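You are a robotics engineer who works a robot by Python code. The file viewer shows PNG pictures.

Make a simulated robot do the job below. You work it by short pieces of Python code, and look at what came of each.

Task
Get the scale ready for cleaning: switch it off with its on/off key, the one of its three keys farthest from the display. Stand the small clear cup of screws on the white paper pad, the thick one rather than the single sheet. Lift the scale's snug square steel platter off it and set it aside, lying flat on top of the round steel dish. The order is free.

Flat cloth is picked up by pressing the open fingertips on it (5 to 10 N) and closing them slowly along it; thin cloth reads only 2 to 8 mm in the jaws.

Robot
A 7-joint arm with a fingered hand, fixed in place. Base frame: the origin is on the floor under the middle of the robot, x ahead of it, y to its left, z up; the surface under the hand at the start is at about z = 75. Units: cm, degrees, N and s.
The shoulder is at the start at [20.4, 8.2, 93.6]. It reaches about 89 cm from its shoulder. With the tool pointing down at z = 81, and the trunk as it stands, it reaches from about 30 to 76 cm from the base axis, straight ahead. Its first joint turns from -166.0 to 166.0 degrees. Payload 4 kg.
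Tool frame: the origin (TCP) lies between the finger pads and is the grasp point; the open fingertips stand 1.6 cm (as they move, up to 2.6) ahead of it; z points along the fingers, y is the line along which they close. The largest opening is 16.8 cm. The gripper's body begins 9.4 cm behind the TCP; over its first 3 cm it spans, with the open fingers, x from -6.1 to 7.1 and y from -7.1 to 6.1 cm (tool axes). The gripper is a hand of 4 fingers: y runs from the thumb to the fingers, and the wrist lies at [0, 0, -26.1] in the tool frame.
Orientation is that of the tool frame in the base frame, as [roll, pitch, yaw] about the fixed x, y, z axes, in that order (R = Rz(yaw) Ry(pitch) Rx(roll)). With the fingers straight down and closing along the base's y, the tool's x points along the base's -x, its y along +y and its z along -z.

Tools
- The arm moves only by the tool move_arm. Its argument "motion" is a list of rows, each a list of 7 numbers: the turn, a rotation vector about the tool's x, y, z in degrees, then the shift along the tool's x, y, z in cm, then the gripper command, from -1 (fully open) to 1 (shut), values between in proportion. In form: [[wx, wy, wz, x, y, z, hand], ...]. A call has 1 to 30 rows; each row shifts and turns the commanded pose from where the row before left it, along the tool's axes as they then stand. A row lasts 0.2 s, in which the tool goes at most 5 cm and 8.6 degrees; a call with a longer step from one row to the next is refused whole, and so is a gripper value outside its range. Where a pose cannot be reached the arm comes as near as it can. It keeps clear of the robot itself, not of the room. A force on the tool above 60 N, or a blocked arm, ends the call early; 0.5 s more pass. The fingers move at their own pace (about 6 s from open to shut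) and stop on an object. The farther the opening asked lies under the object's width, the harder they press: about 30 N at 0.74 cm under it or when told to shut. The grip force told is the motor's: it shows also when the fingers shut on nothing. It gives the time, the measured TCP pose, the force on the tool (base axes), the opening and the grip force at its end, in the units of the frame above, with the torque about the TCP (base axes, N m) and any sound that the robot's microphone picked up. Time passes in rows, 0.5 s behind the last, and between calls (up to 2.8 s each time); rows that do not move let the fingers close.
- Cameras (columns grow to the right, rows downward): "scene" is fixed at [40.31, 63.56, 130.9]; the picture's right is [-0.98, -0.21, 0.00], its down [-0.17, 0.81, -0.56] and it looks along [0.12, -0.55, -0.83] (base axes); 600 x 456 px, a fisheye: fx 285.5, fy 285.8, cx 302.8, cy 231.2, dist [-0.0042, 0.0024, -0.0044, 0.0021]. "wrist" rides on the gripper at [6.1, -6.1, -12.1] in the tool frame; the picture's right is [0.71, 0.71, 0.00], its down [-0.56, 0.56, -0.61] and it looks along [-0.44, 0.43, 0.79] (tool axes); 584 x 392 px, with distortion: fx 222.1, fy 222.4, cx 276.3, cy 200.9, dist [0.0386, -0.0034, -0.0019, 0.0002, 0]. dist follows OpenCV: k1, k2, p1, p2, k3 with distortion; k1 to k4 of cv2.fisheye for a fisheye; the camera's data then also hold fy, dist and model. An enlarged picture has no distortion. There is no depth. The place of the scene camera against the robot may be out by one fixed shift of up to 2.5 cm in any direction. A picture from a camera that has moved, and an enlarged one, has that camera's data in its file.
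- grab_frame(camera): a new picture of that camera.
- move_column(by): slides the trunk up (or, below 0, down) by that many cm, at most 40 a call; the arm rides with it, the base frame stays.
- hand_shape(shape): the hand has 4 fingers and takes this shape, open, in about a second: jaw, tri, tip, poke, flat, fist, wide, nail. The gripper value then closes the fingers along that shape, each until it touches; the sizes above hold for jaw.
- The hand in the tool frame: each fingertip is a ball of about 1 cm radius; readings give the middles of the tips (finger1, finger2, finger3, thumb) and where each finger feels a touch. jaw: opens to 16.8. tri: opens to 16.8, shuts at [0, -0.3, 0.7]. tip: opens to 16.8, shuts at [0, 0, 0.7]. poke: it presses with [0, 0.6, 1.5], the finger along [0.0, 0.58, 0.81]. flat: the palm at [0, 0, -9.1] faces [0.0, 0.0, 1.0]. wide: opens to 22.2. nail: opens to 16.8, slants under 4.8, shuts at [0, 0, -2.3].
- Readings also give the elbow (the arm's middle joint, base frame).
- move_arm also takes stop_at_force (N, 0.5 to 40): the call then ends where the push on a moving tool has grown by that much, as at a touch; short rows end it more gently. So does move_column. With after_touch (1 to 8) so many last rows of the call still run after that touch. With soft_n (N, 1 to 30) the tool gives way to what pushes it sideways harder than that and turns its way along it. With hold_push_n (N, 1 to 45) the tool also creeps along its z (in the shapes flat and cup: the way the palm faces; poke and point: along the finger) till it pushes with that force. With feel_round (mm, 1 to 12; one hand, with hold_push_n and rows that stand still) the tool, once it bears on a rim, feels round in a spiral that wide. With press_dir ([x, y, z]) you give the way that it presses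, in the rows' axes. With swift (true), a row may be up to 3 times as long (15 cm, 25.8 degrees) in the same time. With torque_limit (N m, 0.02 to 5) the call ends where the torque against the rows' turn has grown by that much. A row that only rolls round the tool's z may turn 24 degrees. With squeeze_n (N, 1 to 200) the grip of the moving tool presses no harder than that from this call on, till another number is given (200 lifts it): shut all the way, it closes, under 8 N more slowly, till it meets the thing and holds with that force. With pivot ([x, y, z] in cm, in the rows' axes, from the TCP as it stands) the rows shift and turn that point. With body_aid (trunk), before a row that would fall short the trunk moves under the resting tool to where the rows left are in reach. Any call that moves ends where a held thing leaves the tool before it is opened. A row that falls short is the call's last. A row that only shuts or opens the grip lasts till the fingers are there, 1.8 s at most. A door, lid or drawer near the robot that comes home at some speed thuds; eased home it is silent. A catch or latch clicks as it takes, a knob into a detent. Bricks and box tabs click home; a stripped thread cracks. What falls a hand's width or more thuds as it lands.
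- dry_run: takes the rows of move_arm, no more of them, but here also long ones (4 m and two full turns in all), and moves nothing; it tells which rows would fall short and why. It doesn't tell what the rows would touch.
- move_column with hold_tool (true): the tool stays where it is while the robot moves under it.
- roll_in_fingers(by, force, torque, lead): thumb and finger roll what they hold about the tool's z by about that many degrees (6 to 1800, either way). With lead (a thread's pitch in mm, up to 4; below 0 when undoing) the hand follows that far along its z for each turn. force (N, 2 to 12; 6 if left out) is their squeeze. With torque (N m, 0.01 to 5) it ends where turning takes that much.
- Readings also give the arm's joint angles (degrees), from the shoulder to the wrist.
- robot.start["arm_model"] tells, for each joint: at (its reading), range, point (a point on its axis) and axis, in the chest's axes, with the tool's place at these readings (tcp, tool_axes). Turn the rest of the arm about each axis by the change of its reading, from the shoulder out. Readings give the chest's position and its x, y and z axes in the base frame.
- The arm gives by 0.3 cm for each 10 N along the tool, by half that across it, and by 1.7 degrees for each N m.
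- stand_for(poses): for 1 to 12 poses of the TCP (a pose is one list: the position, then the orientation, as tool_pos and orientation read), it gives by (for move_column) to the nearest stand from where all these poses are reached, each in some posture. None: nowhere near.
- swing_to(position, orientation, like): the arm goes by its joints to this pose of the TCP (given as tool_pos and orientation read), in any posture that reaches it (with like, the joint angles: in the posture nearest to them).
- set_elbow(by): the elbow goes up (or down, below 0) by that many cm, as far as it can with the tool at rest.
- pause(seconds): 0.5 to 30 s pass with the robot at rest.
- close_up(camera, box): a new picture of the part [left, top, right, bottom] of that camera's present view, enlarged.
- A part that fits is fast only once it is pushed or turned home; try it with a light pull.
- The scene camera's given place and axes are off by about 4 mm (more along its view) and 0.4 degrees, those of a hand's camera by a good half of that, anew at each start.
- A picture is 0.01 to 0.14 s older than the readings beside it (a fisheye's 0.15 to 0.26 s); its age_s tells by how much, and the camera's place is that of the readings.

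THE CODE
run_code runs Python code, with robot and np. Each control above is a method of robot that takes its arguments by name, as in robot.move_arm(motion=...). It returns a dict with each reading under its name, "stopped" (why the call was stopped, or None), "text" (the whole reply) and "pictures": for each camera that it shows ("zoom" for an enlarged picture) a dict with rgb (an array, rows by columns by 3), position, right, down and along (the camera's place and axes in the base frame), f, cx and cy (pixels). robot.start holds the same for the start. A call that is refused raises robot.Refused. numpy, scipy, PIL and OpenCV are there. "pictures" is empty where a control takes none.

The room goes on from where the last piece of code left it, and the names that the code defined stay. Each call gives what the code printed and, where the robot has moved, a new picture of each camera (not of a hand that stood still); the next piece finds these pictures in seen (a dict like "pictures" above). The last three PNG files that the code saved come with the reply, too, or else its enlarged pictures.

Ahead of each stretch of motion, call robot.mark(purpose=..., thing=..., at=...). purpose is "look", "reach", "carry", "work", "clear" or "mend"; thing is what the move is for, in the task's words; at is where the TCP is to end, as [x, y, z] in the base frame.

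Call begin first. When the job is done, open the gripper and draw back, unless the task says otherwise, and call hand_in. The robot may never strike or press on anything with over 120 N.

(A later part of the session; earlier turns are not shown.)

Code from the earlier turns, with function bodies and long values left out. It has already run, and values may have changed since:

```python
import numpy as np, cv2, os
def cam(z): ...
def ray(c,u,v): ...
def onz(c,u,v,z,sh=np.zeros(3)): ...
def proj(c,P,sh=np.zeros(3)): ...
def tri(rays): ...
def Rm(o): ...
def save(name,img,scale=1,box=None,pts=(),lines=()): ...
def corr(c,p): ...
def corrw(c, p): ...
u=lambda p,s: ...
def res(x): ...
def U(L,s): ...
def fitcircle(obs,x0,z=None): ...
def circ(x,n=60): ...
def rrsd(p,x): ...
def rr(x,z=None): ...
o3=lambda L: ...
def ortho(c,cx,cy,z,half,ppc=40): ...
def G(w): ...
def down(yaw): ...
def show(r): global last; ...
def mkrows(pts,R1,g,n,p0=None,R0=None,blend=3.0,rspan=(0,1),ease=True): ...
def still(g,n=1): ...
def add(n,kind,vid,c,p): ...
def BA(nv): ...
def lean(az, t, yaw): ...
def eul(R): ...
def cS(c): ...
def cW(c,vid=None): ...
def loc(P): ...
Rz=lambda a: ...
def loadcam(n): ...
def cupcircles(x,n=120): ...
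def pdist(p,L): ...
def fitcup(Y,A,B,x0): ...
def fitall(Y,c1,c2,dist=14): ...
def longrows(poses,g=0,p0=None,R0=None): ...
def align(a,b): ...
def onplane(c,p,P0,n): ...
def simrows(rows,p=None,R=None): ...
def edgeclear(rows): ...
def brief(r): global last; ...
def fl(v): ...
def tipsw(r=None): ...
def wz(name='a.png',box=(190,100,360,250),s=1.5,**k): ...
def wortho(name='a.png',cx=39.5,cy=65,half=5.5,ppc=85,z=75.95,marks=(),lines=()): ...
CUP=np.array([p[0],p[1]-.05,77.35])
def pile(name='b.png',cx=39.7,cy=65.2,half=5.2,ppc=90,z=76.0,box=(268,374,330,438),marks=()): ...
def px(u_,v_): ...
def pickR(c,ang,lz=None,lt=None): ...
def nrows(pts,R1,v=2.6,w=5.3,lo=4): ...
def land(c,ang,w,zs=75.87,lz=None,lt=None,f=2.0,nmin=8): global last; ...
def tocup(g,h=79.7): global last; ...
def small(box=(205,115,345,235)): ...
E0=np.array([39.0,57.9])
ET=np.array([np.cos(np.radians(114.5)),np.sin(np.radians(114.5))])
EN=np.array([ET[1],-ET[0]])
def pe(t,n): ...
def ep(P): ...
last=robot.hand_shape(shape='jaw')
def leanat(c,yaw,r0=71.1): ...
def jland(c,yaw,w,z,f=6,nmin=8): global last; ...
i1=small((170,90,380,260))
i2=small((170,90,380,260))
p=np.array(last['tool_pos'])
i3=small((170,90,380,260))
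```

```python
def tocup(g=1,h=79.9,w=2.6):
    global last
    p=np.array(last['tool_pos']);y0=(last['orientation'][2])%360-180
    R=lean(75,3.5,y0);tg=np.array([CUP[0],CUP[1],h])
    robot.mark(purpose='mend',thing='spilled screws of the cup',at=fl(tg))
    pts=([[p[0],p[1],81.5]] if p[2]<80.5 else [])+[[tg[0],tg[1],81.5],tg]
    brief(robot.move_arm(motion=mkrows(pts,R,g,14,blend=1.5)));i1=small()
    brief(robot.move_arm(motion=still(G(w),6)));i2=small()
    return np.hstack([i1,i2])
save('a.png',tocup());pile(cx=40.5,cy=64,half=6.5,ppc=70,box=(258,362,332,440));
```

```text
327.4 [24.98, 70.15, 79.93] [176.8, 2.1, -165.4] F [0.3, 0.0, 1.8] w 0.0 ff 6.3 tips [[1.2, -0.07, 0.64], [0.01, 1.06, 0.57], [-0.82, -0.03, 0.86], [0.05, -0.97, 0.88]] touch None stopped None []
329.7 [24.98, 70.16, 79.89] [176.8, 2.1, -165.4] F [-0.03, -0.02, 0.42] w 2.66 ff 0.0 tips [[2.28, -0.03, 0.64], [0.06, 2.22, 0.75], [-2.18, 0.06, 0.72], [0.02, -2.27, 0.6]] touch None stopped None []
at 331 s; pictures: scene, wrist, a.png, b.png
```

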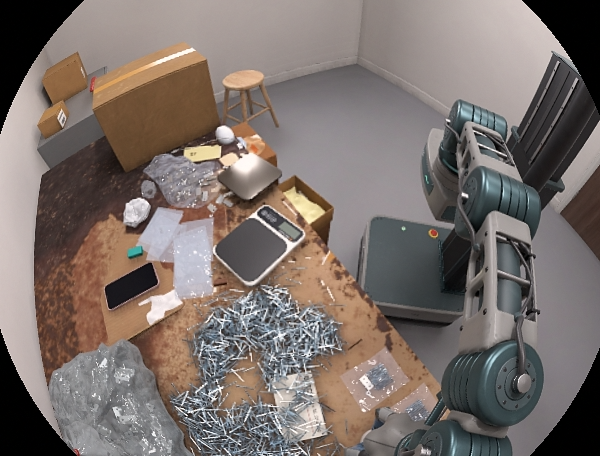

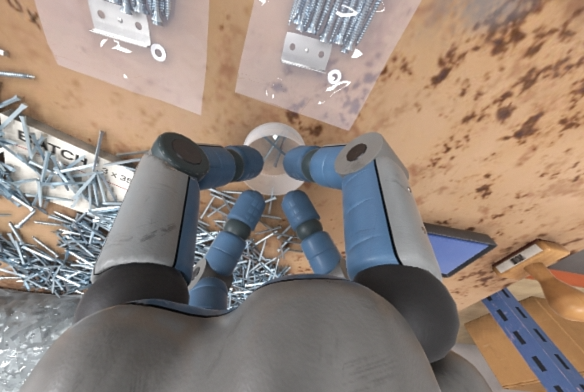

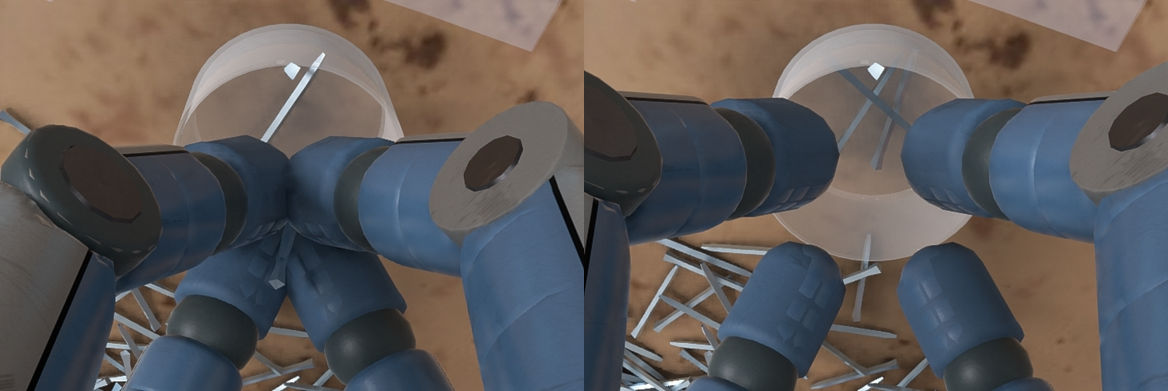

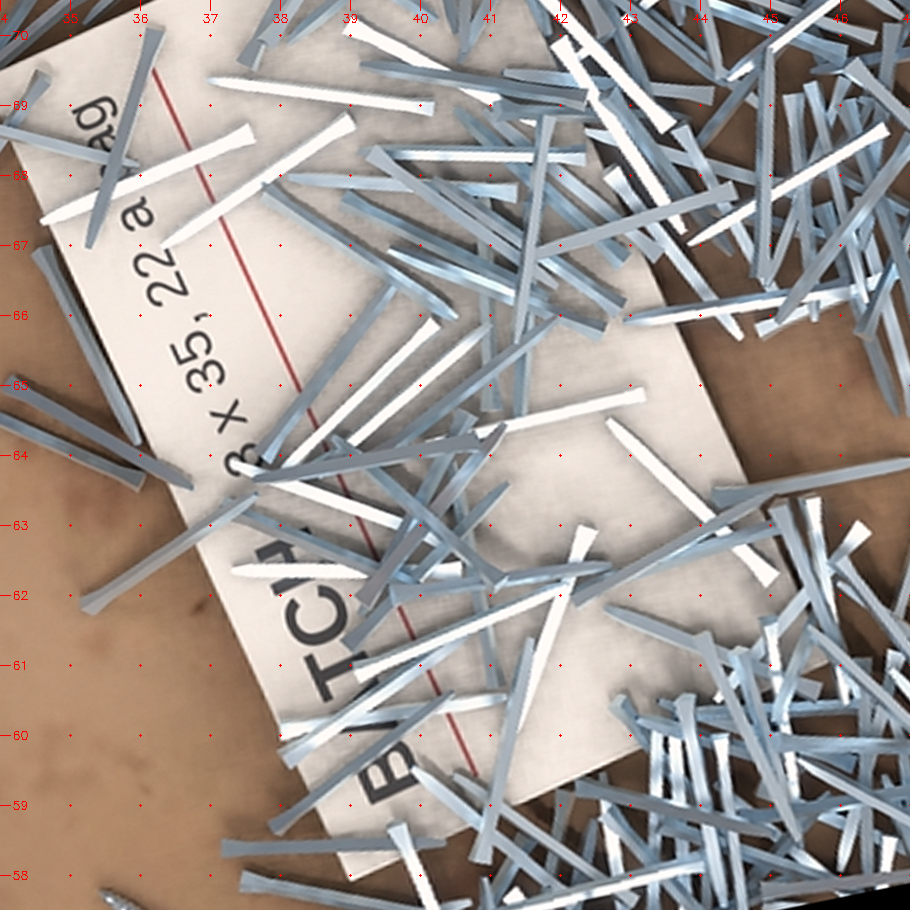

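```python
def sweep(path,yaw,w=1.3,zb=76.97,f=8,r0=71.6,up=3.0):
    global last
    rr_=w/2+.93;Tt=np.array([[rr_,0,.66],[0,rr_,.66],[-rr_,0,.66],[0,-rr_,.66]]);g=G(w)
    def pose(c):
        R=leanat(c,yaw,r0);q=Tt@R.T;return np.array([c[0]-q[:,0].mean(),c[1]-q[:,1].mean(),zb-q[:,2].min()]),R
    p=np.array(last['tool_pos']);t0,R0=pose(path[0])
    robot.mark(purpose='mend',thing='spilled screws on the paper pad',at=fl(pose(path[-1])[0]))
    pts=([np.array([p[0],p[1],80.7])] if p[2]<80.3 else [])+[np.array([t0[0],t0[1],80.5]),t0+[0,0,1.2]]
    rows=mkrows(pts,R0,g,nrows(pts,R0,v=2,w=4.2,lo=7),blend=1.5,rspan=(.1,.9))
    dd=robot.dry_run(motion=rows)
    if not dd['text'].startswith('every'): print(dd['text']);raise RuntimeError('reach')
    last=robot.move_arm(motion=rows)
    seq=[(t0+[0,0,.6],R0),(t0,R0)]
    for a,b in zip(path[:-1],path[1:]):
        a,b=np.array(a),np.array(b);n=int(np.ceil(np.linalg.norm(b-a)/.5))
        seq+=[pose(a+(b-a)*k/n) for k in range(1,n+1)]
    r=brief(robot.move_arm(motion=longrows(seq,g),stop_at_force=f))
    p=np.array(last['tool_pos']);d=np.r_[np.array(path[-2])-path[-1],0];d=d/np.linalg.norm(d)
    last=robot.move_arm(motion=mkrows([p+d*1.0+[0,0,up]],None,g,4))
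sweep([[35.6,64.9],[43.0,65.3]],-40)
sweep([[35.6,61.4],[43.5,62.2]],-40)
robot.mark(purpose='mend',thing='small clear cup of screws',at=[29,65,82])
brief(robot.move_arm(motion=mkrows([[29,65,82]],down(-30),G(1.3),8)))
pile(cx=40.5,cy=64,half=6.5,ppc=70,box=(258,362,332,440),marks=[(39.8,63.5,2.5)]);
```

```text
338.4 [42.93, 65.18, 77.9] [173.3, -1.2, 140.2] F [0.2, -0.7, 4.4] w 1.25 ff 0.2 tips [[1.59, 0.01, 0.69], [0.06, 1.53, 0.56], [-1.42, -0.04, 0.84], [0.05, -1.62, 0.66]] touch [None, None, None, [-0.57, -1.6, 1.75]] stopped None []
346.5 [43.52, 61.98, 77.67] [178.3, -0.5, 140.1] F [-1.1, 0.9, 3.9] w 1.47 ff 0.1 tips [[1.62, 0.02, 0.68], [0.0, 1.96, 0.82], [-1.61, 0.02, 0.58], [0.04, -1.59, 0.63]] touch [None, [-0.28, 2.03, 1.88], None, None] stopped None []
349.9 [28.88, 65.17, 81.98] [180.0, 0.2, 149.6] F [1.0, -0.5, 0.1] w 1.42 ff 0.1 tips [[1.62, 0.02, 0.68], [0.0, 1.64, 0.53], [-1.57, 0.0, 0.67], [0.04, -1.59, 0.63]] touch None stopped None []
at 350 s; pictures: scene, wrist, b.png
```

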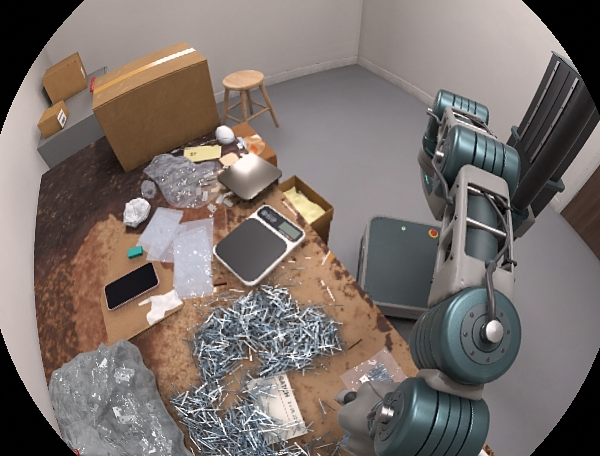

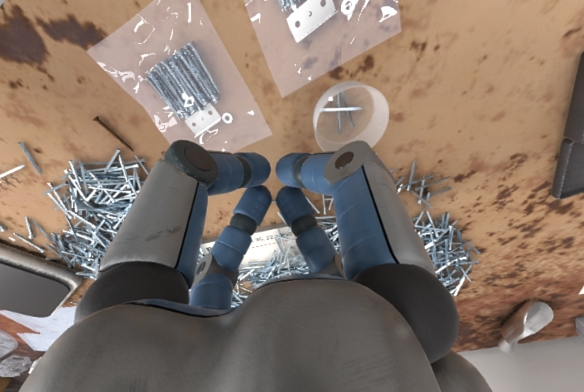

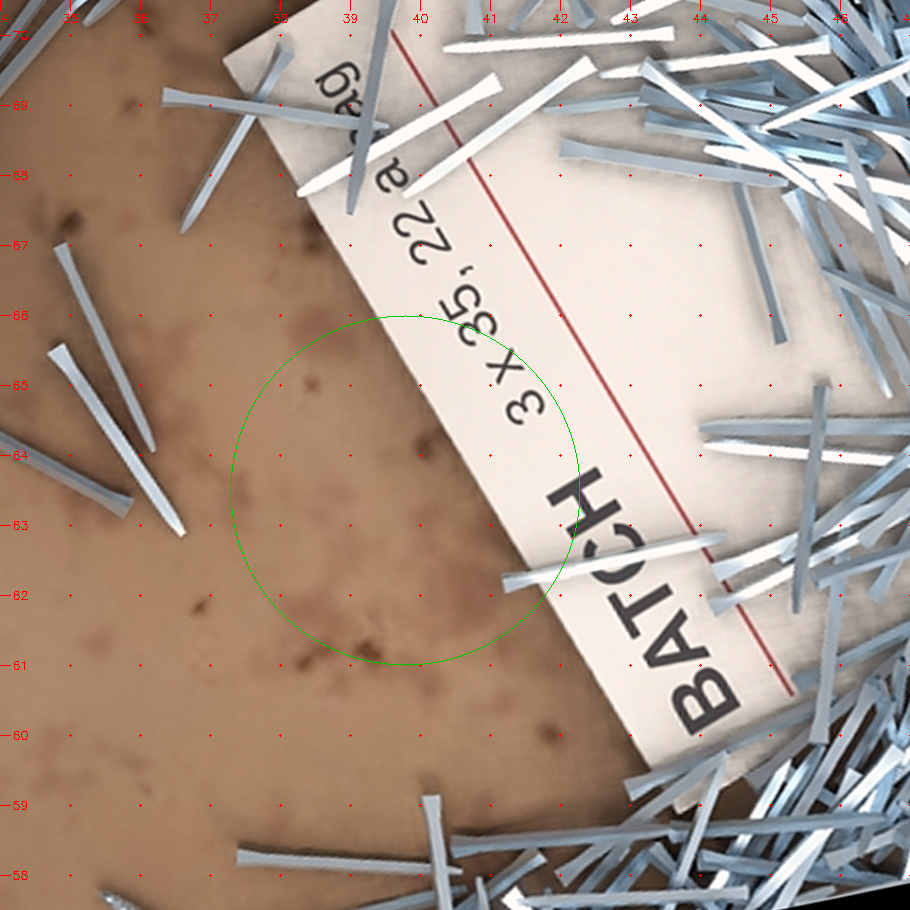

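```python
pile(cx=43,cy=63,half=12,ppc=42,z=75.85,box=(215,325,345,456));
```

```text
at 352 s; pictures: b.png
```

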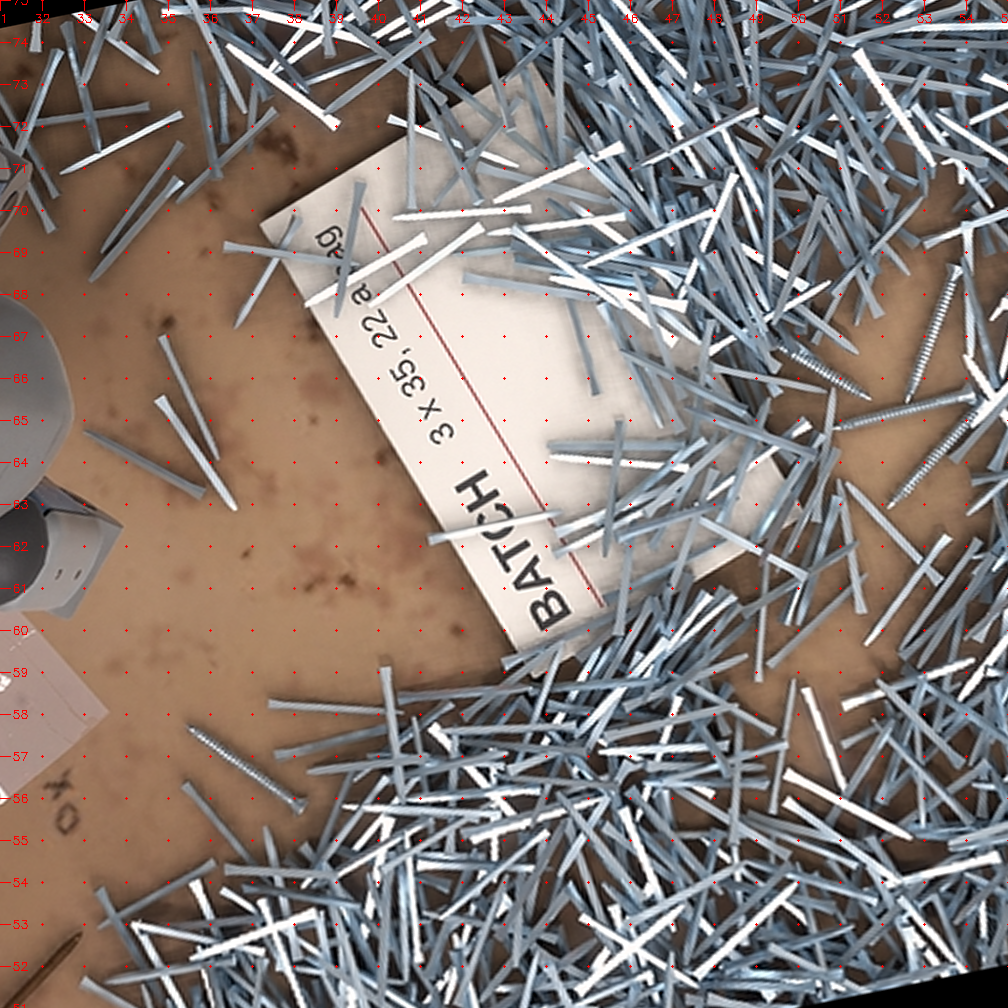

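```python
def cpose(c,yaw,w=1.3,zb=76.97,r0=71.6,R=None):
    rr_=w/2+.93;Tt=np.array([[rr_,0,.66],[0,rr_,.66],[-rr_,0,.66],[0,-rr_,.66]])
    R=leanat(c,yaw,r0) if R is None else R;q=Tt@R.T;return np.array([c[0]-q[:,0].mean(),c[1]-q[:,1].mean(),zb-q[:,2].min()]),R
t0,R0=cpose([42.3,66.0],-40);g=G(1.3)
robot.mark(purpose='mend',thing='white paper pad',at=fl(t0+[-3.7,-.45,0]))
pts=[t0+[0,0,3],t0+[0,0,.7]];rows=mkrows(pts,R0,g,10,blend=1.5,rspan=(0,.7));print(robot.dry_run(motion=rows)['text'].split('\n')[0])
brief(robot.move_arm(motion=rows))
r=brief(robot.move_arm(motion=mkrows([t0-[0,0,.4]],R0,g,8,ease=False),stop_at_force=3.5))
p=np.array(last['tool_pos'])
r=brief(robot.move_arm(motion=mkrows([p+[-3.7,-.45,0]],None,g,12),hold_push_n=4));print(tipsw())
p=np.array(last['tool_pos'])
brief(robot.move_arm(motion=mkrows([p+[0,0,3.5]],None,g,5)))
wortho(cx=39.5,cy=64.5,half=7.5,ppc=60,z=75.8,marks=[(39.0,57.9,.2),(33.78,69.35,.2)]);
```

```text
every row is in reach
354.5 [42.39, 65.78, 78.43] [172.3, -1.6, 140.2] F [0.0, 0.6, 0.6] w 1.42 ff 0.0 tips [[1.62, 0.02, 0.68], [0.0, 1.64, 0.53], [-1.57, 0.0, 0.67], [0.04, -1.59, 0.63]] touch None stopped None []
357.0 [42.11, 65.93, 77.93] [172.3, -1.6, 140.2] F [0.9, -0.5, 2.8] w 1.19 ff 0.0 tips [[1.62, 0.02, 0.68], [0.0, 1.64, 0.53], [-1.62, 0.05, 0.72], [0.0, -1.49, 0.7]] touch [None, None, None, [-0.55, -1.68, 1.79]] stopped stopped in row 8: the force on the tool changed by as much as was asked; the commanded pose now lies on the row's line, as far along as the tool got []
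359.9 [38.62, 65.56, 77.6] [172.2, -1.5, 140.2] F [0.5, -0.9, 3.1] w 1.36 ff 0.0 tips [[1.62, 0.02, 0.68], [0.0, 1.64, 0.53], [-1.52, -0.01, 0.65], [0.04, -1.67, 0.71]] touch [None, None, [-1.59, 0.09, 1.67], None] stopped None []
[[37.43 66.69 76.97]
 [39.7  66.87 77.3 ]
 [39.82 64.66 76.92]
 [37.57 64.4  76.67]]
361.9 [38.71, 65.56, 80.93] [172.3, -1.6, 140.2] F [-0.1, -0.3, -0.5] w 1.33 ff 0.1 tips [[1.62, 0.02, 0.68], [0.0, 1.64, 0.53], [-1.64, 0.02, 0.63], [0.04, -1.67, 0.71]] touch None stopped None []
at 362 s; pictures: scene, wrist, a.png
```

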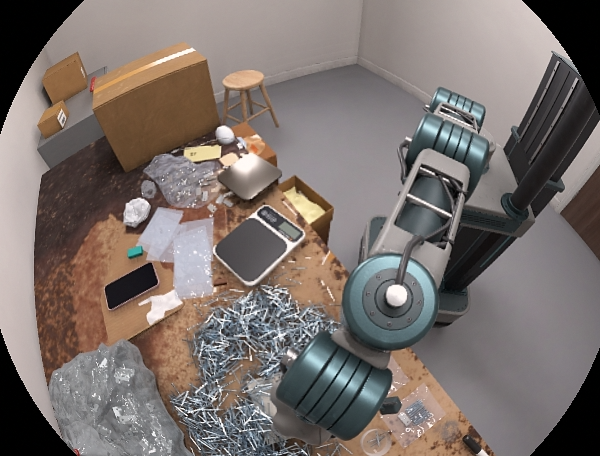

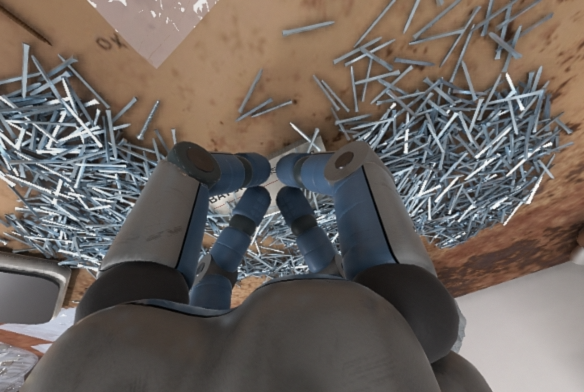

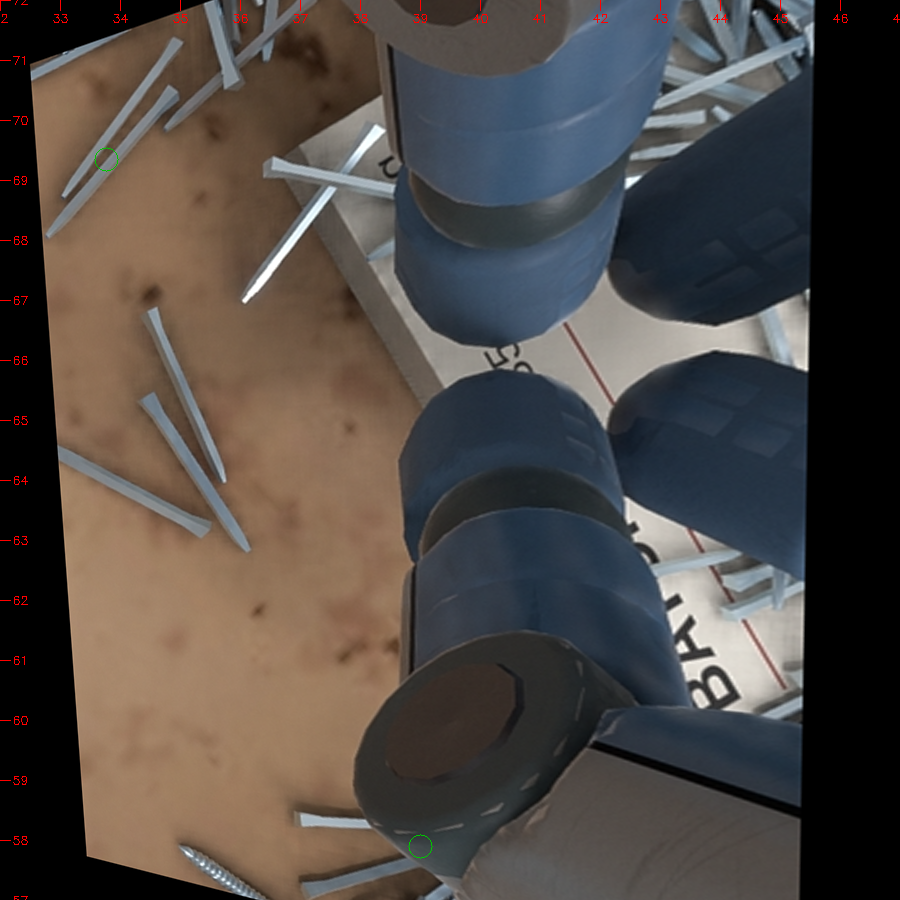

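```python
sweep([[41.9,65.7],[45.0,64.6]],-30,w=.5,zb=76.95,f=6,up=1.5)
t0,R0=cpose([42.9,64.5],-30,w=.5,zb=76.97);t1,R1=cpose([43.5,62.4],-30,w=.5,zb=76.97);g=G(.5)
robot.mark(purpose='mend',thing='spilled screws on the paper pad',at=fl(t1))
last=robot.move_arm(motion=mkrows([t0+[0,0,1]],R0,g,4))
brief(robot.move_arm(motion=mkrows([t0],R0,g,2,ease=False)+mkrows([t1],R1,g,5,p0=t0,R0=R0,ease=False),stop_at_force=6))
p=np.array(last['tool_pos']);Rcup=lean(75,8.5,-15)
tg=np.array([CUP[0],CUP[1],81.0])
robot.mark(purpose='mend',thing='small clear cup of screws',at=fl(tg))
brief(robot.move_arm(motion=mkrows([p+[-.5,0,3.5],tg+[0,0,.5],tg],Rcup,lambda t:g if t<.25 else G(6.6),14,blend=1.5,rspan=(0,.8))))
pile(cx=42.5,cy=65,half=7,ppc=60,z=75.9,box=(245,362,320,445),marks=[(42.8,65.0,2.45),(43.7,58.85,.15),(37.2,69.6,.15)]);
Y=wz('a.png',box=(205,95,345,215));save('a.png',Y['rgb'],1.5,lines=[proj(Y,q) for q in cupcircles(np.array([CUP[0],CUP[1],76.1,0,0,1]))])
```

```text
367.2 [45.09, 64.44, 77.98] [171.9, 0.2, 149.9] F [0.1, 0.4, 1.1] w 0.46 ff 0.0 tips [[1.3, 0.02, 0.69], [0.02, 1.41, 0.73], [-1.21, 0.02, 0.54], [0.01, -1.2, 0.67]] touch None stopped None []
372.1 [43.09, 62.87, 77.7] [177.1, 0.0, 150.2] F [0.0, -0.5, 3.6] w 0.53 ff 0.0 tips [[1.3, 0.02, 0.69], [0.02, 1.41, 0.73], [-1.15, 0.0, 0.68], [0.0, -1.22, 0.71]] touch [None, None, [-0.89, -0.21, 1.32], [0.05, -0.97, 1.39]] stopped stopped in row 7: the force on the tool changed by as much as was asked; the commanded pose now lies on the row's line, as far along as the tool got []
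375.4 [25.14, 70.23, 80.97] [171.9, -0.3, 164.9] F [-0.9, -0.2, 0.5] w 6.54 ff 0.1 tips [[4.27, -0.06, 0.69], [0.02, 4.25, 0.58], [-4.35, -0.02, 0.7], [-0.01, -4.18, 0.69]] touch None stopped None []
at 377 s; pictures: scene, wrist, b.png, a.png
```

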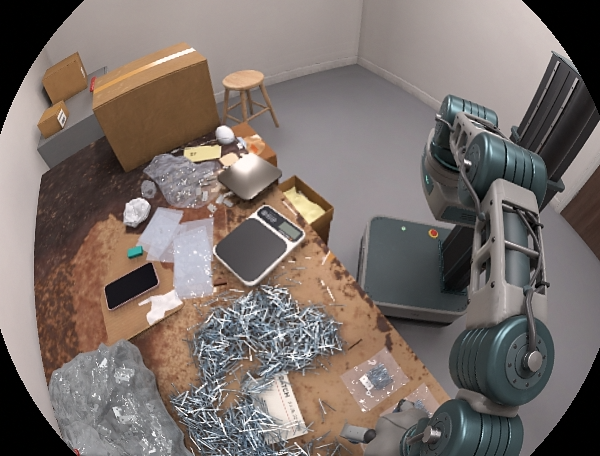

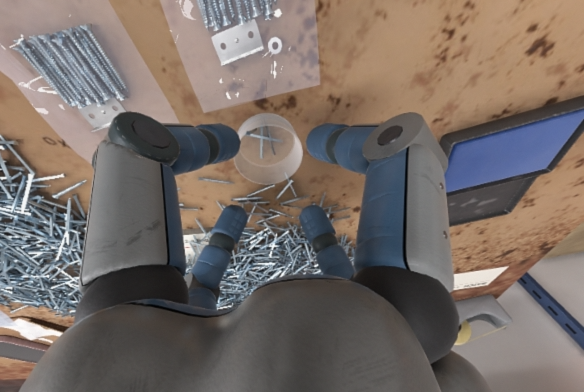

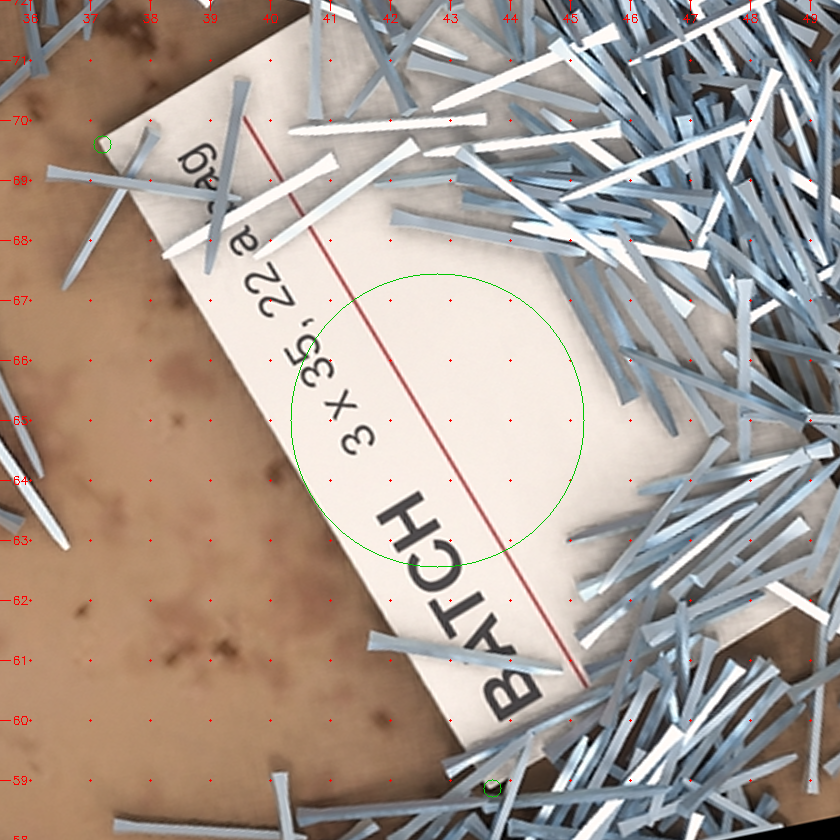

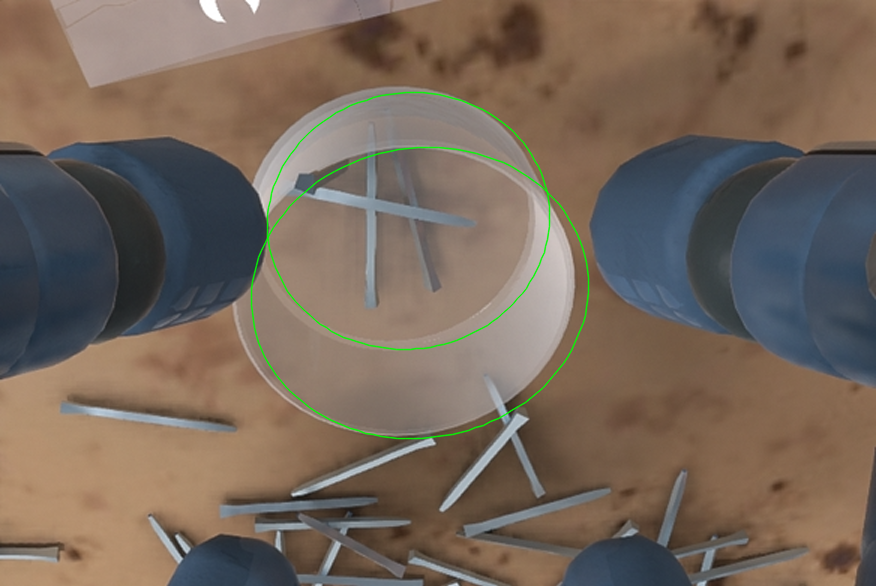

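```python
Rcup=lean(75,7,30);tg=np.array([25.02,69.9,76.72])-.68*Rcup[:,2]
robot.mark(purpose='reach',thing='small clear cup of screws',at=fl(tg))
r=brief(robot.move_arm(motion=mkrows([tg],Rcup,G(6.6),11,rspan=(0,.8)),stop_at_force=5))
r=brief(robot.move_arm(motion=still(1,2),squeeze_n=4));assert 4.2<r['gripper_width']<5.6
p=np.array(last['tool_pos']);Rc=Rm(last['orientation']);off=Rz(-15)@(tipsw().mean(0)-p);print(tipsw())
Rp=Rz(-15)@Rc;pp=np.array([42.8-off[0],64.95-off[1],p[2]+.9]);print(pp)
rows=mkrows([p+[0,0,4],pp+[0,0,3.2],pp+[0,0,1.0]],Rp,1,16,blend=2,rspan=(.15,.85))
d=robot.dry_run(motion=rows+longrows([(pp,Rp)],1,pp+[0,0,1.],Rp));print(d['text']);assert d['text'].startswith('every')
robot.mark(purpose='carry',thing='small clear cup of screws',at=fl(pp))
brief(robot.move_arm(motion=rows))
Y=wz('a.png',box=(180,80,370,250));save('a.png',Y['rgb'],2,lines=[proj(Y,circ([42.8,64.95,2.45,75.8]))],pts=proj(Y,np.array([[43.7,58.85,75.8],[45.33,60.55,75.8],[39.57,70.05,75.8]])))
```

```text
379.5 [24.86, 69.77, 77.46] [174.8, 5.4, -150.2] F [0.0, -0.3, -0.4] w 6.54 ff 0.0 tips [[4.27, -0.06, 0.69], [0.02, 4.25, 0.58], [-4.35, -0.02, 0.7], [-0.01, -4.18, 0.69]] touch None stopped None []
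381.1 [24.88, 69.77, 77.47] [174.8, 5.4, -150.3] F [-0.12, -0.18, 0.02] w 4.91 ff 4.1 tips [[3.41, 0.0, 0.67], [0.0, 3.57, 0.66], [-3.36, 0.01, 0.67], [-0.01, -3.26, 0.6]] touch [[2.58, 0.01, 0.69], [0.13, 2.81, 0.48], [-2.55, -0.05, 0.61], [-0.08, -2.58, 0.69]] stopped None []
[[21.96 68.17 76.48]
 [23.12 72.93 77.14]
 [27.81 71.52 77.12]
 [26.54 67.04 76.58]]
[42.79 64.8  78.37]
every row is in reach
fingertips at the last pose, as now bent (base frame): [[39.6, 64.0, 77.3], [42.0, 68.2, 77.9], [46.2, 65.7, 77.9], [43.8, 61.7, 77.4]]
385.2 [42.89, 64.82, 79.42] [175.0, 5.3, -165.1] F [-0.4, 0.4, -0.3] w 4.91 ff 4.4 tips [[3.41, 0.0, 0.67], [0.0, 3.57, 0.66], [-3.36, 0.01, 0.67], [-0.01, -3.26, 0.6]] touch [[2.59, 0.05, 0.63], [0.11, 2.79, 0.48], [-2.62, -0.01, 0.59], [-0.07, -2.59, 0.67]] stopped None []
at 386 s; pictures: scene, wrist, a.png
```

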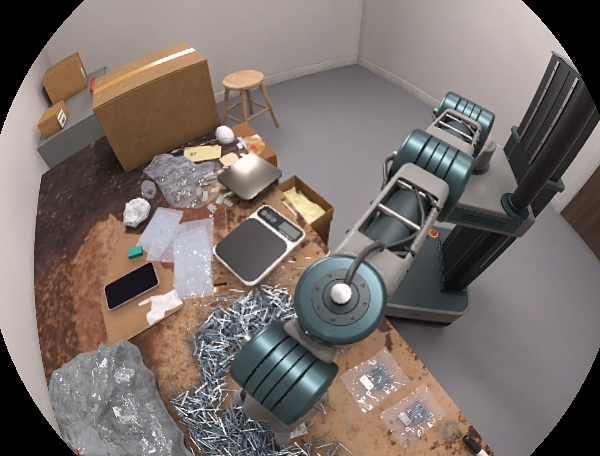

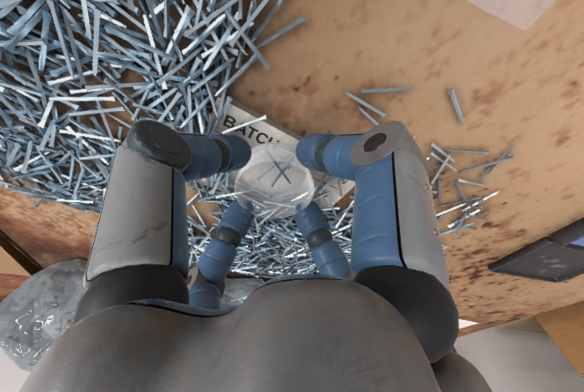

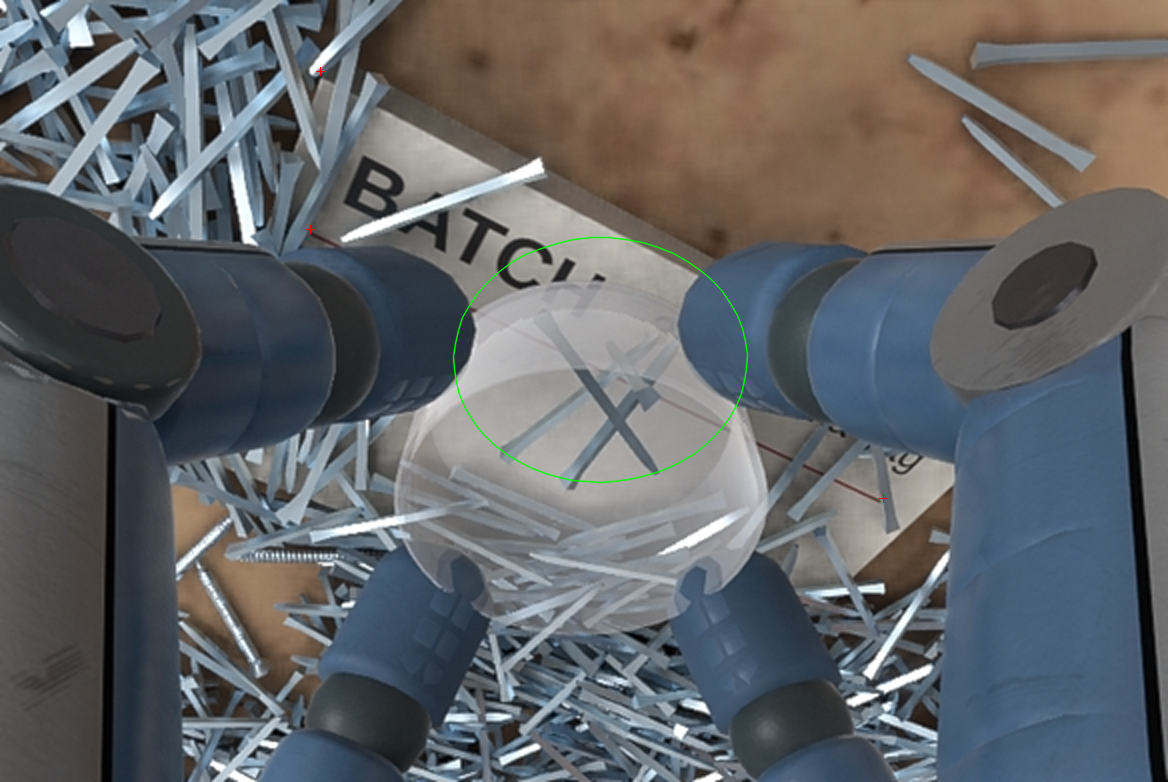

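```python
pp=np.array([42.62,64.9,78.35]);a_=pp+[0,0,.5]
robot.mark(purpose='carry',thing='small clear cup of screws',at=fl(pp))
brief(robot.move_arm(motion=mkrows([a_],None,1,3,ease=False)+mkrows([pp],None,1,4,p0=a_,ease=False)+still(1,4),stop_at_force=2.5))
Y=wz('a.png',box=(180,80,370,250));save('a.png',Y['rgb'],1.6,lines=[proj(Y,circ([42.8,64.95,2.45,75.8]))],pts=proj(Y,np.array([[43.7,58.85,75.8],[45.33,60.55,75.8],[39.57,70.05,75.8]])))
```

```text
388.6 [42.73, 64.88, 78.29] [175.0, 5.3, -165.1] F [-0.03, 0.11, 1.05] w 4.87 ff 4.3 tips [[3.41, 0.0, 0.67], [0.05, 3.52, 0.6], [-3.36, 0.01, 0.67], [-0.11, -3.3, 0.68]] touch [[2.62, 0.08, 0.76], [0.1, 2.81, 0.56], [-2.57, -0.02, 0.64], [-0.1, -2.61, 0.68]] stopped None []
at 389 s; pictures: scene, wrist, a.png
```

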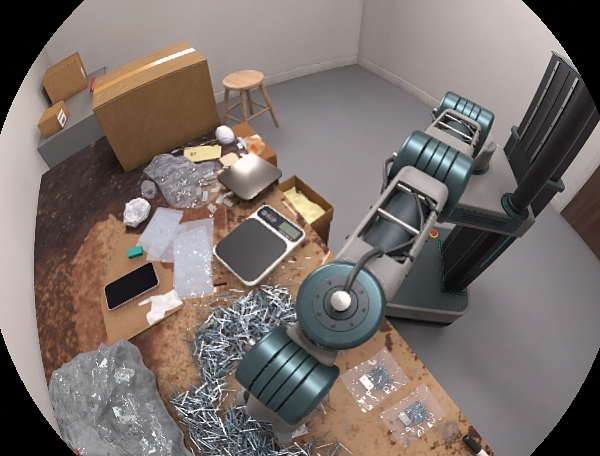

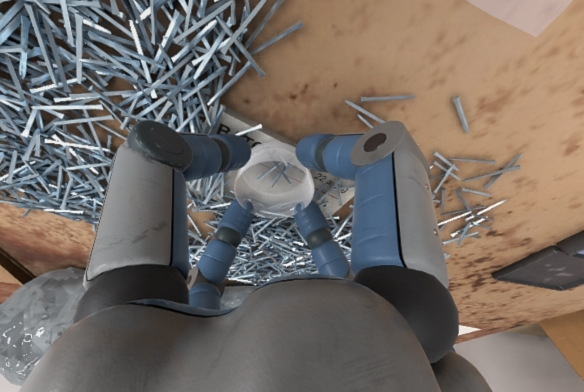

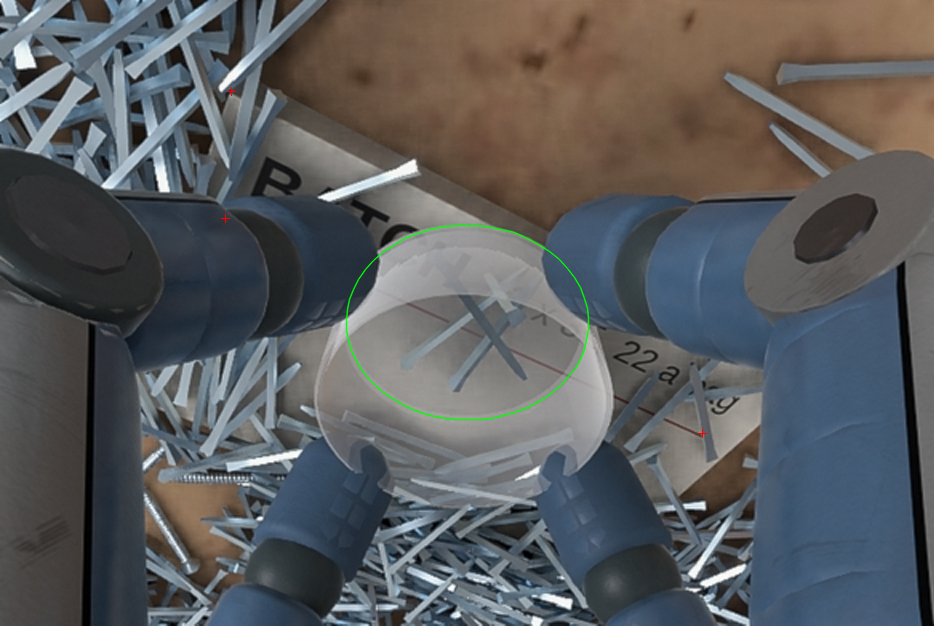

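```python
p=np.array(last['tool_pos']);CUP=np.array([42.8,65.0,78.25])
robot.mark(purpose='clear',thing='small clear cup of screws',at=fl(p+[0,0,3.8]))
brief(robot.move_arm(motion=still(G(6.2),1)+mkrows([p+[0,0,3.8]],None,G(6.2),6)));i0=small((170,90,380,260))
save('a.png',i0,1.5)
```

```text
391.7 [42.58, 64.78, 82.12] [175.0, 5.3, -165.1] F [0.2, -0.7, 0.1] w 6.16 ff 0.0 tips [[4.08, -0.04, 0.73], [0.02, 3.9, 0.61], [-4.19, -0.05, 0.72], [0.01, -3.99, 0.7]] touch None stopped None []
at 392 s; pictures: scene, wrist, a.png
```

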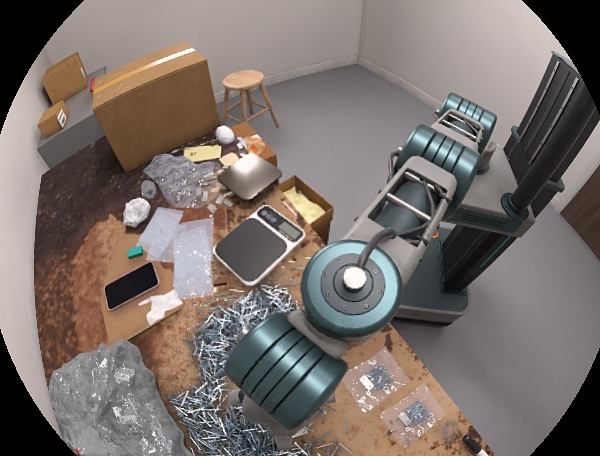

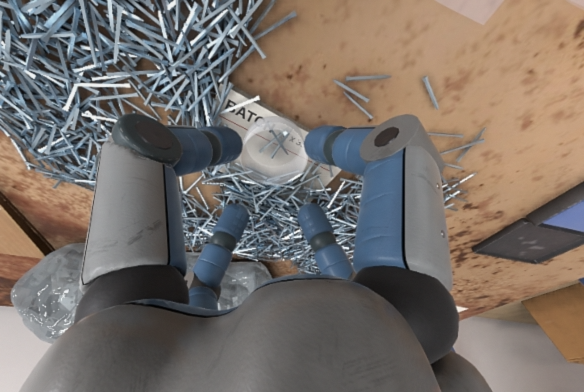

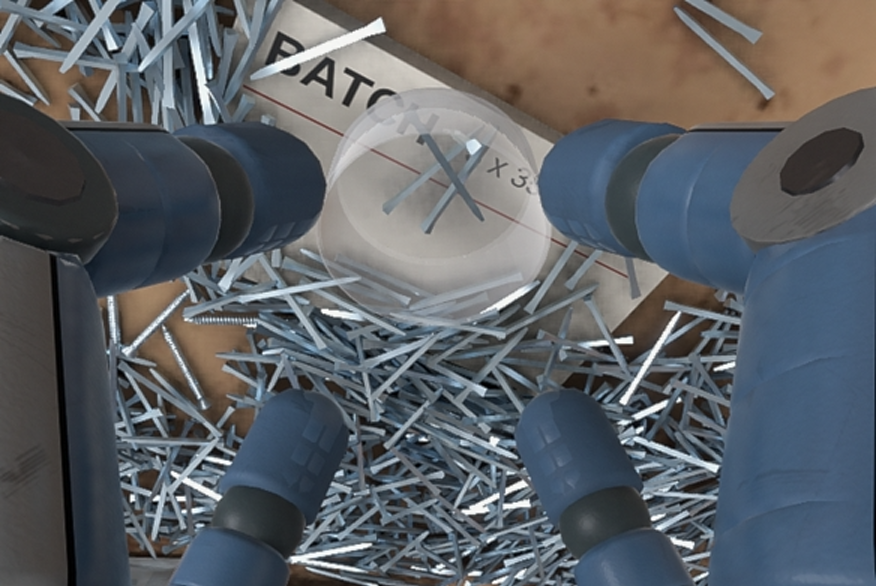

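```python
def grab(c,yaw=45,w=7,z=76.85,wc=.6,sq=3):
    global last
    jland(c,yaw,w,z,f=8);robot.mark(purpose='mend',thing='screws from the heap, to refill the cup',at=[c[0],c[1],82.5])
    brief(robot.move_arm(motion=still(G(wc),4),squeeze_n=sq));i2=small((170,90,380,260))
    p=np.array(last['tool_pos'])
    brief(robot.move_arm(motion=mkrows([[p[0],p[1],83]],None,G(wc),9)+still(G(wc),2)));i3=small((170,90,380,260))
    return np.hstack([i2,i3])
save('a.png',grab([42.5,52.0]),1.3)
```

```text
396.6 [42.43, 52.06, 77.54] [179.8, 0.2, -135.2] F [-0.7, 0.1, 2.1] w 7.1 ff 0.1 tips [[4.39, 0.0, 0.71], [-0.08, 4.56, 0.59], [-4.43, -0.07, 0.59], [-0.02, -4.55, 0.68]] touch None stopped stopped in row 7: the force on the tool changed by as much as was asked; the commanded pose now lies on the row's line, as far along as the tool got []
399.1 [42.45, 52.05, 78.04] [179.7, 0.4, -135.2] F [-0.41, 0.26, 6.88] w 0.94 ff 3.1 tips [[1.93, -0.01, 0.83], [-0.06, 1.61, 0.74], [-1.87, 0.05, 0.67], [0.1, -0.96, 0.66]] touch None stopped None []
402.1 [42.63, 52.25, 82.62] [179.7, 0.1, -135.3] F [-0.11, -0.02, 1.44] w 0.6 ff 0.1 tips [[1.27, -0.04, 0.66], [-0.03, 1.4, 0.74], [-1.36, 0.03, 0.71], [-0.02, -1.24, 0.65]] touch None stopped None []
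at 402 s; pictures: scene, wrist, a.png
```

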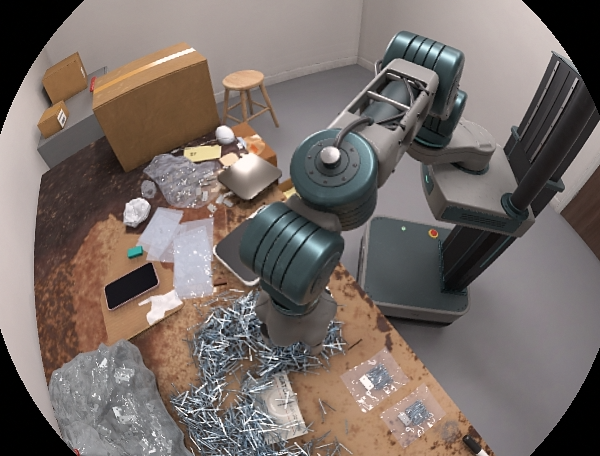

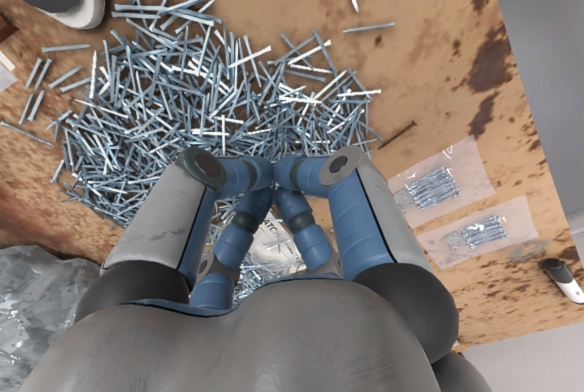

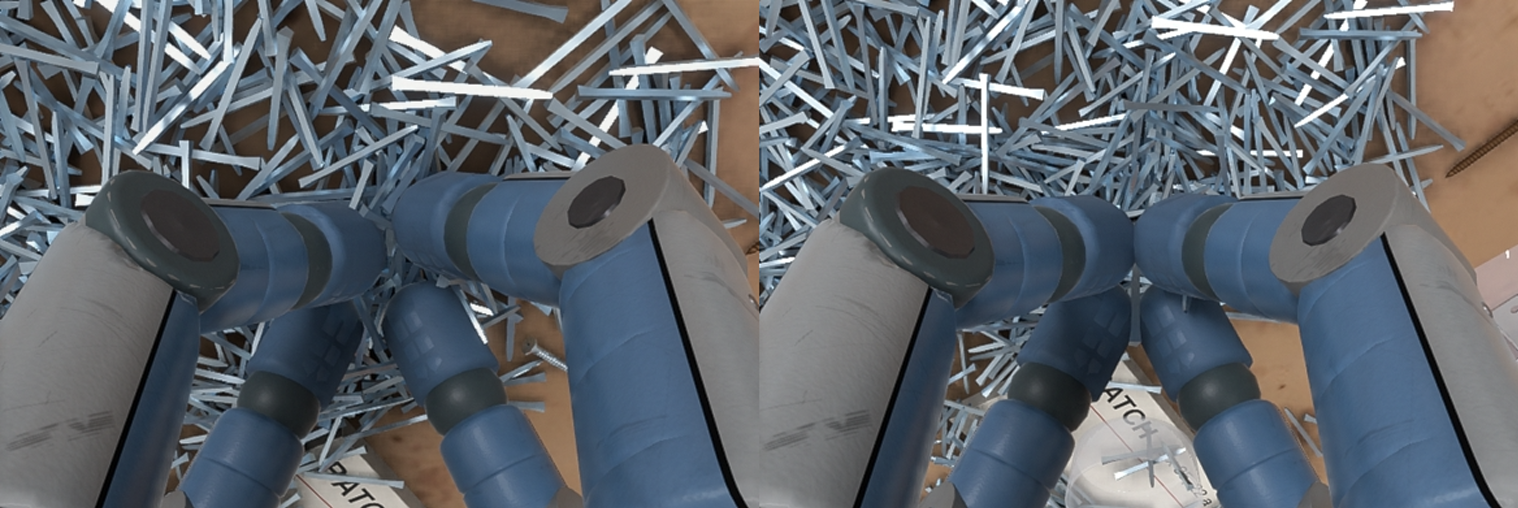

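```python
def grab(c,yaw=45,w=7,wc=0,sq=4,push=18,tw=20,nmin=10):
    global last
    R=down(yaw+tw);g=G(w);p=np.array(last['tool_pos']);tg=np.array([c[0],c[1],79.0])
    robot.mark(purpose='mend',thing='screws from the heap, to refill the cup',at=[c[0],c[1],76.9])
    pts=([np.array([p[0],p[1],82.])] if p[2]<81 else [])+[tg+[0,0,2.7],tg]
    last=robot.move_arm(motion=mkrows(pts,R,lambda t:g if t>.12 else G(last['gripper_width']),nrows(pts,R,v=2,w=4.2,lo=nmin),blend=1.5,rspan=(.1,.9)))
    brief(robot.move_arm(motion=mkrows([[c[0],c[1],76.45]],down(yaw),g,8,ease=False)))
    brief(robot.move_arm(motion=still(g,3)+still(G(wc),4),squeeze_n=sq,hold_push_n=push));i2=small((170,90,380,260))
    p=np.array(last['tool_pos'])
    brief(robot.move_arm(motion=mkrows([[p[0],p[1],83.6]],None,G(wc),10)+still(G(wc),2)));i3=small((170,90,380,260))
    return np.hstack([i2,i3])
save('a.png',grab([42.5,51.3],yaw=15,w=6),1.3)
```

```text
407.4 [42.48, 51.45, 77.24] [179.6, 0.5, -165.1] F [2.1, -1.1, 16.7] w 5.95 ff 0.1 tips [[3.93, -0.02, 0.65], [-0.06, 3.99, 0.56], [-3.86, -0.01, 0.72], [0.06, -3.9, 0.75]] touch None stopped None []
413.9 [42.28, 51.41, 77.21] [179.6, 0.2, -165.3] F [0.14, -0.5, 16.83] w 3.52 ff 4.5 tips [[2.77, -0.05, 0.66], [0.08, 2.76, 0.54], [-2.08, 0.01, 0.56], [-0.03, -2.39, 0.66]] touch None stopped None []
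416.9 [42.39, 51.35, 82.76] [179.8, 0.1, -165.1] F [0.05, 0.06, 0.02] w 0.01 ff 3.2 tips [[1.09, -0.03, 0.77], [0.06, 1.07, 0.8], [-0.97, -0.04, 0.9], [0.01, -0.99, 0.79]] touch None stopped None []
at 417 s; pictures: scene, wrist, a.png
```

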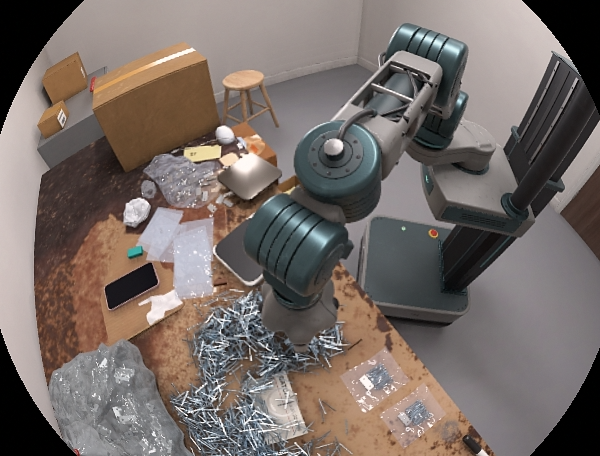

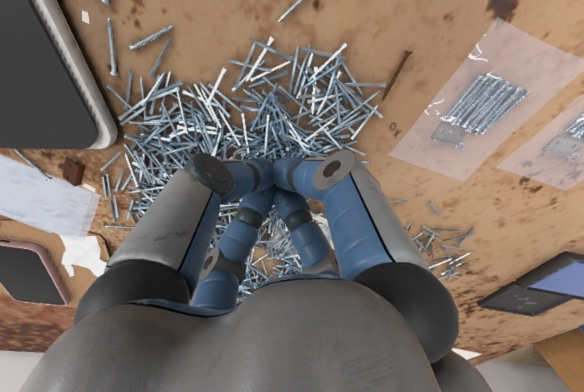

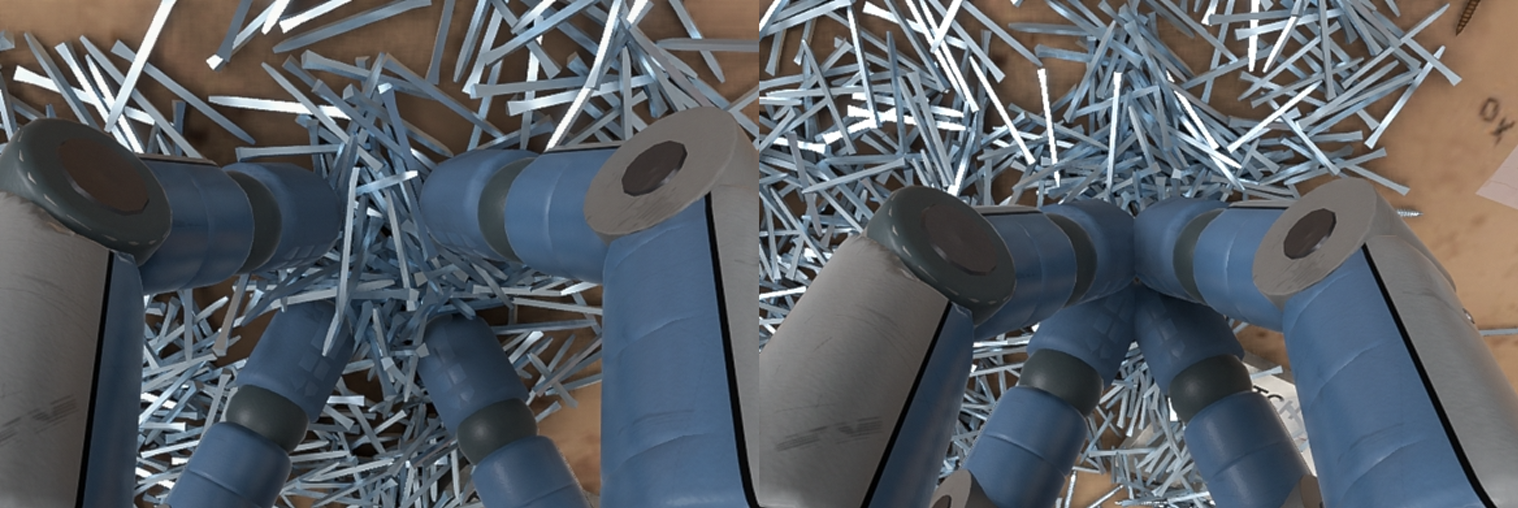

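```python
def dig(c,yaw=45,w=7,wc=0,sq=15,push=25,tw=15,nmin=10):
    global last
    R=down(yaw+tw);g=G(w);p=np.array(last['tool_pos']);tg=np.array([c[0],c[1],79.5])
    robot.mark(purpose='mend',thing='screws from the heap, to refill the cup',at=[c[0],c[1],76.9])
    pts=([np.array([p[0],p[1],82.])] if p[2]<81 else [])+[tg+[0,0,2.2],tg]
    last=robot.move_arm(motion=mkrows(pts,R,lambda t:g if t>.12 else G(last['gripper_width']),nrows(pts,R,v=2,w=4.2,lo=nmin),blend=1.5,rspan=(.1,.9)))
    brief(robot.move_arm(motion=mkrows([[c[0],c[1],76.3]],down(yaw),g,7,ease=False)))
    brief(robot.move_arm(motion=still(g,1)+still(G(wc),4),squeeze_n=sq,hold_push_n=push));return small((170,90,380,260))
save('a.png',dig([42.5,51.3],yaw=55,w=6,nmin=12),1.6)
```

```text
422.7 [42.35, 51.35, 77.28] [179.7, -0.1, -124.9] F [-0.4, 0.3, 20.4] w 5.99 ff 0.1 tips [[3.86, -0.04, 0.66], [0.01, 3.88, 0.57], [-3.98, 0.02, 0.71], [-0.03, -3.91, 0.69]] touch None stopped None []
428.9 [42.41, 51.28, 77.21] [179.8, 0.4, -125.0] F [-0.2, -0.13, 20.05] w 2.82 ff 15.5 tips [[1.85, -0.04, 0.31], [-0.05, 2.02, 0.21], [-1.28, -0.02, 0.3], [-0.01, -1.74, 0.39]] touch None stopped None []
at 429 s; pictures: scene, wrist, a.png
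```

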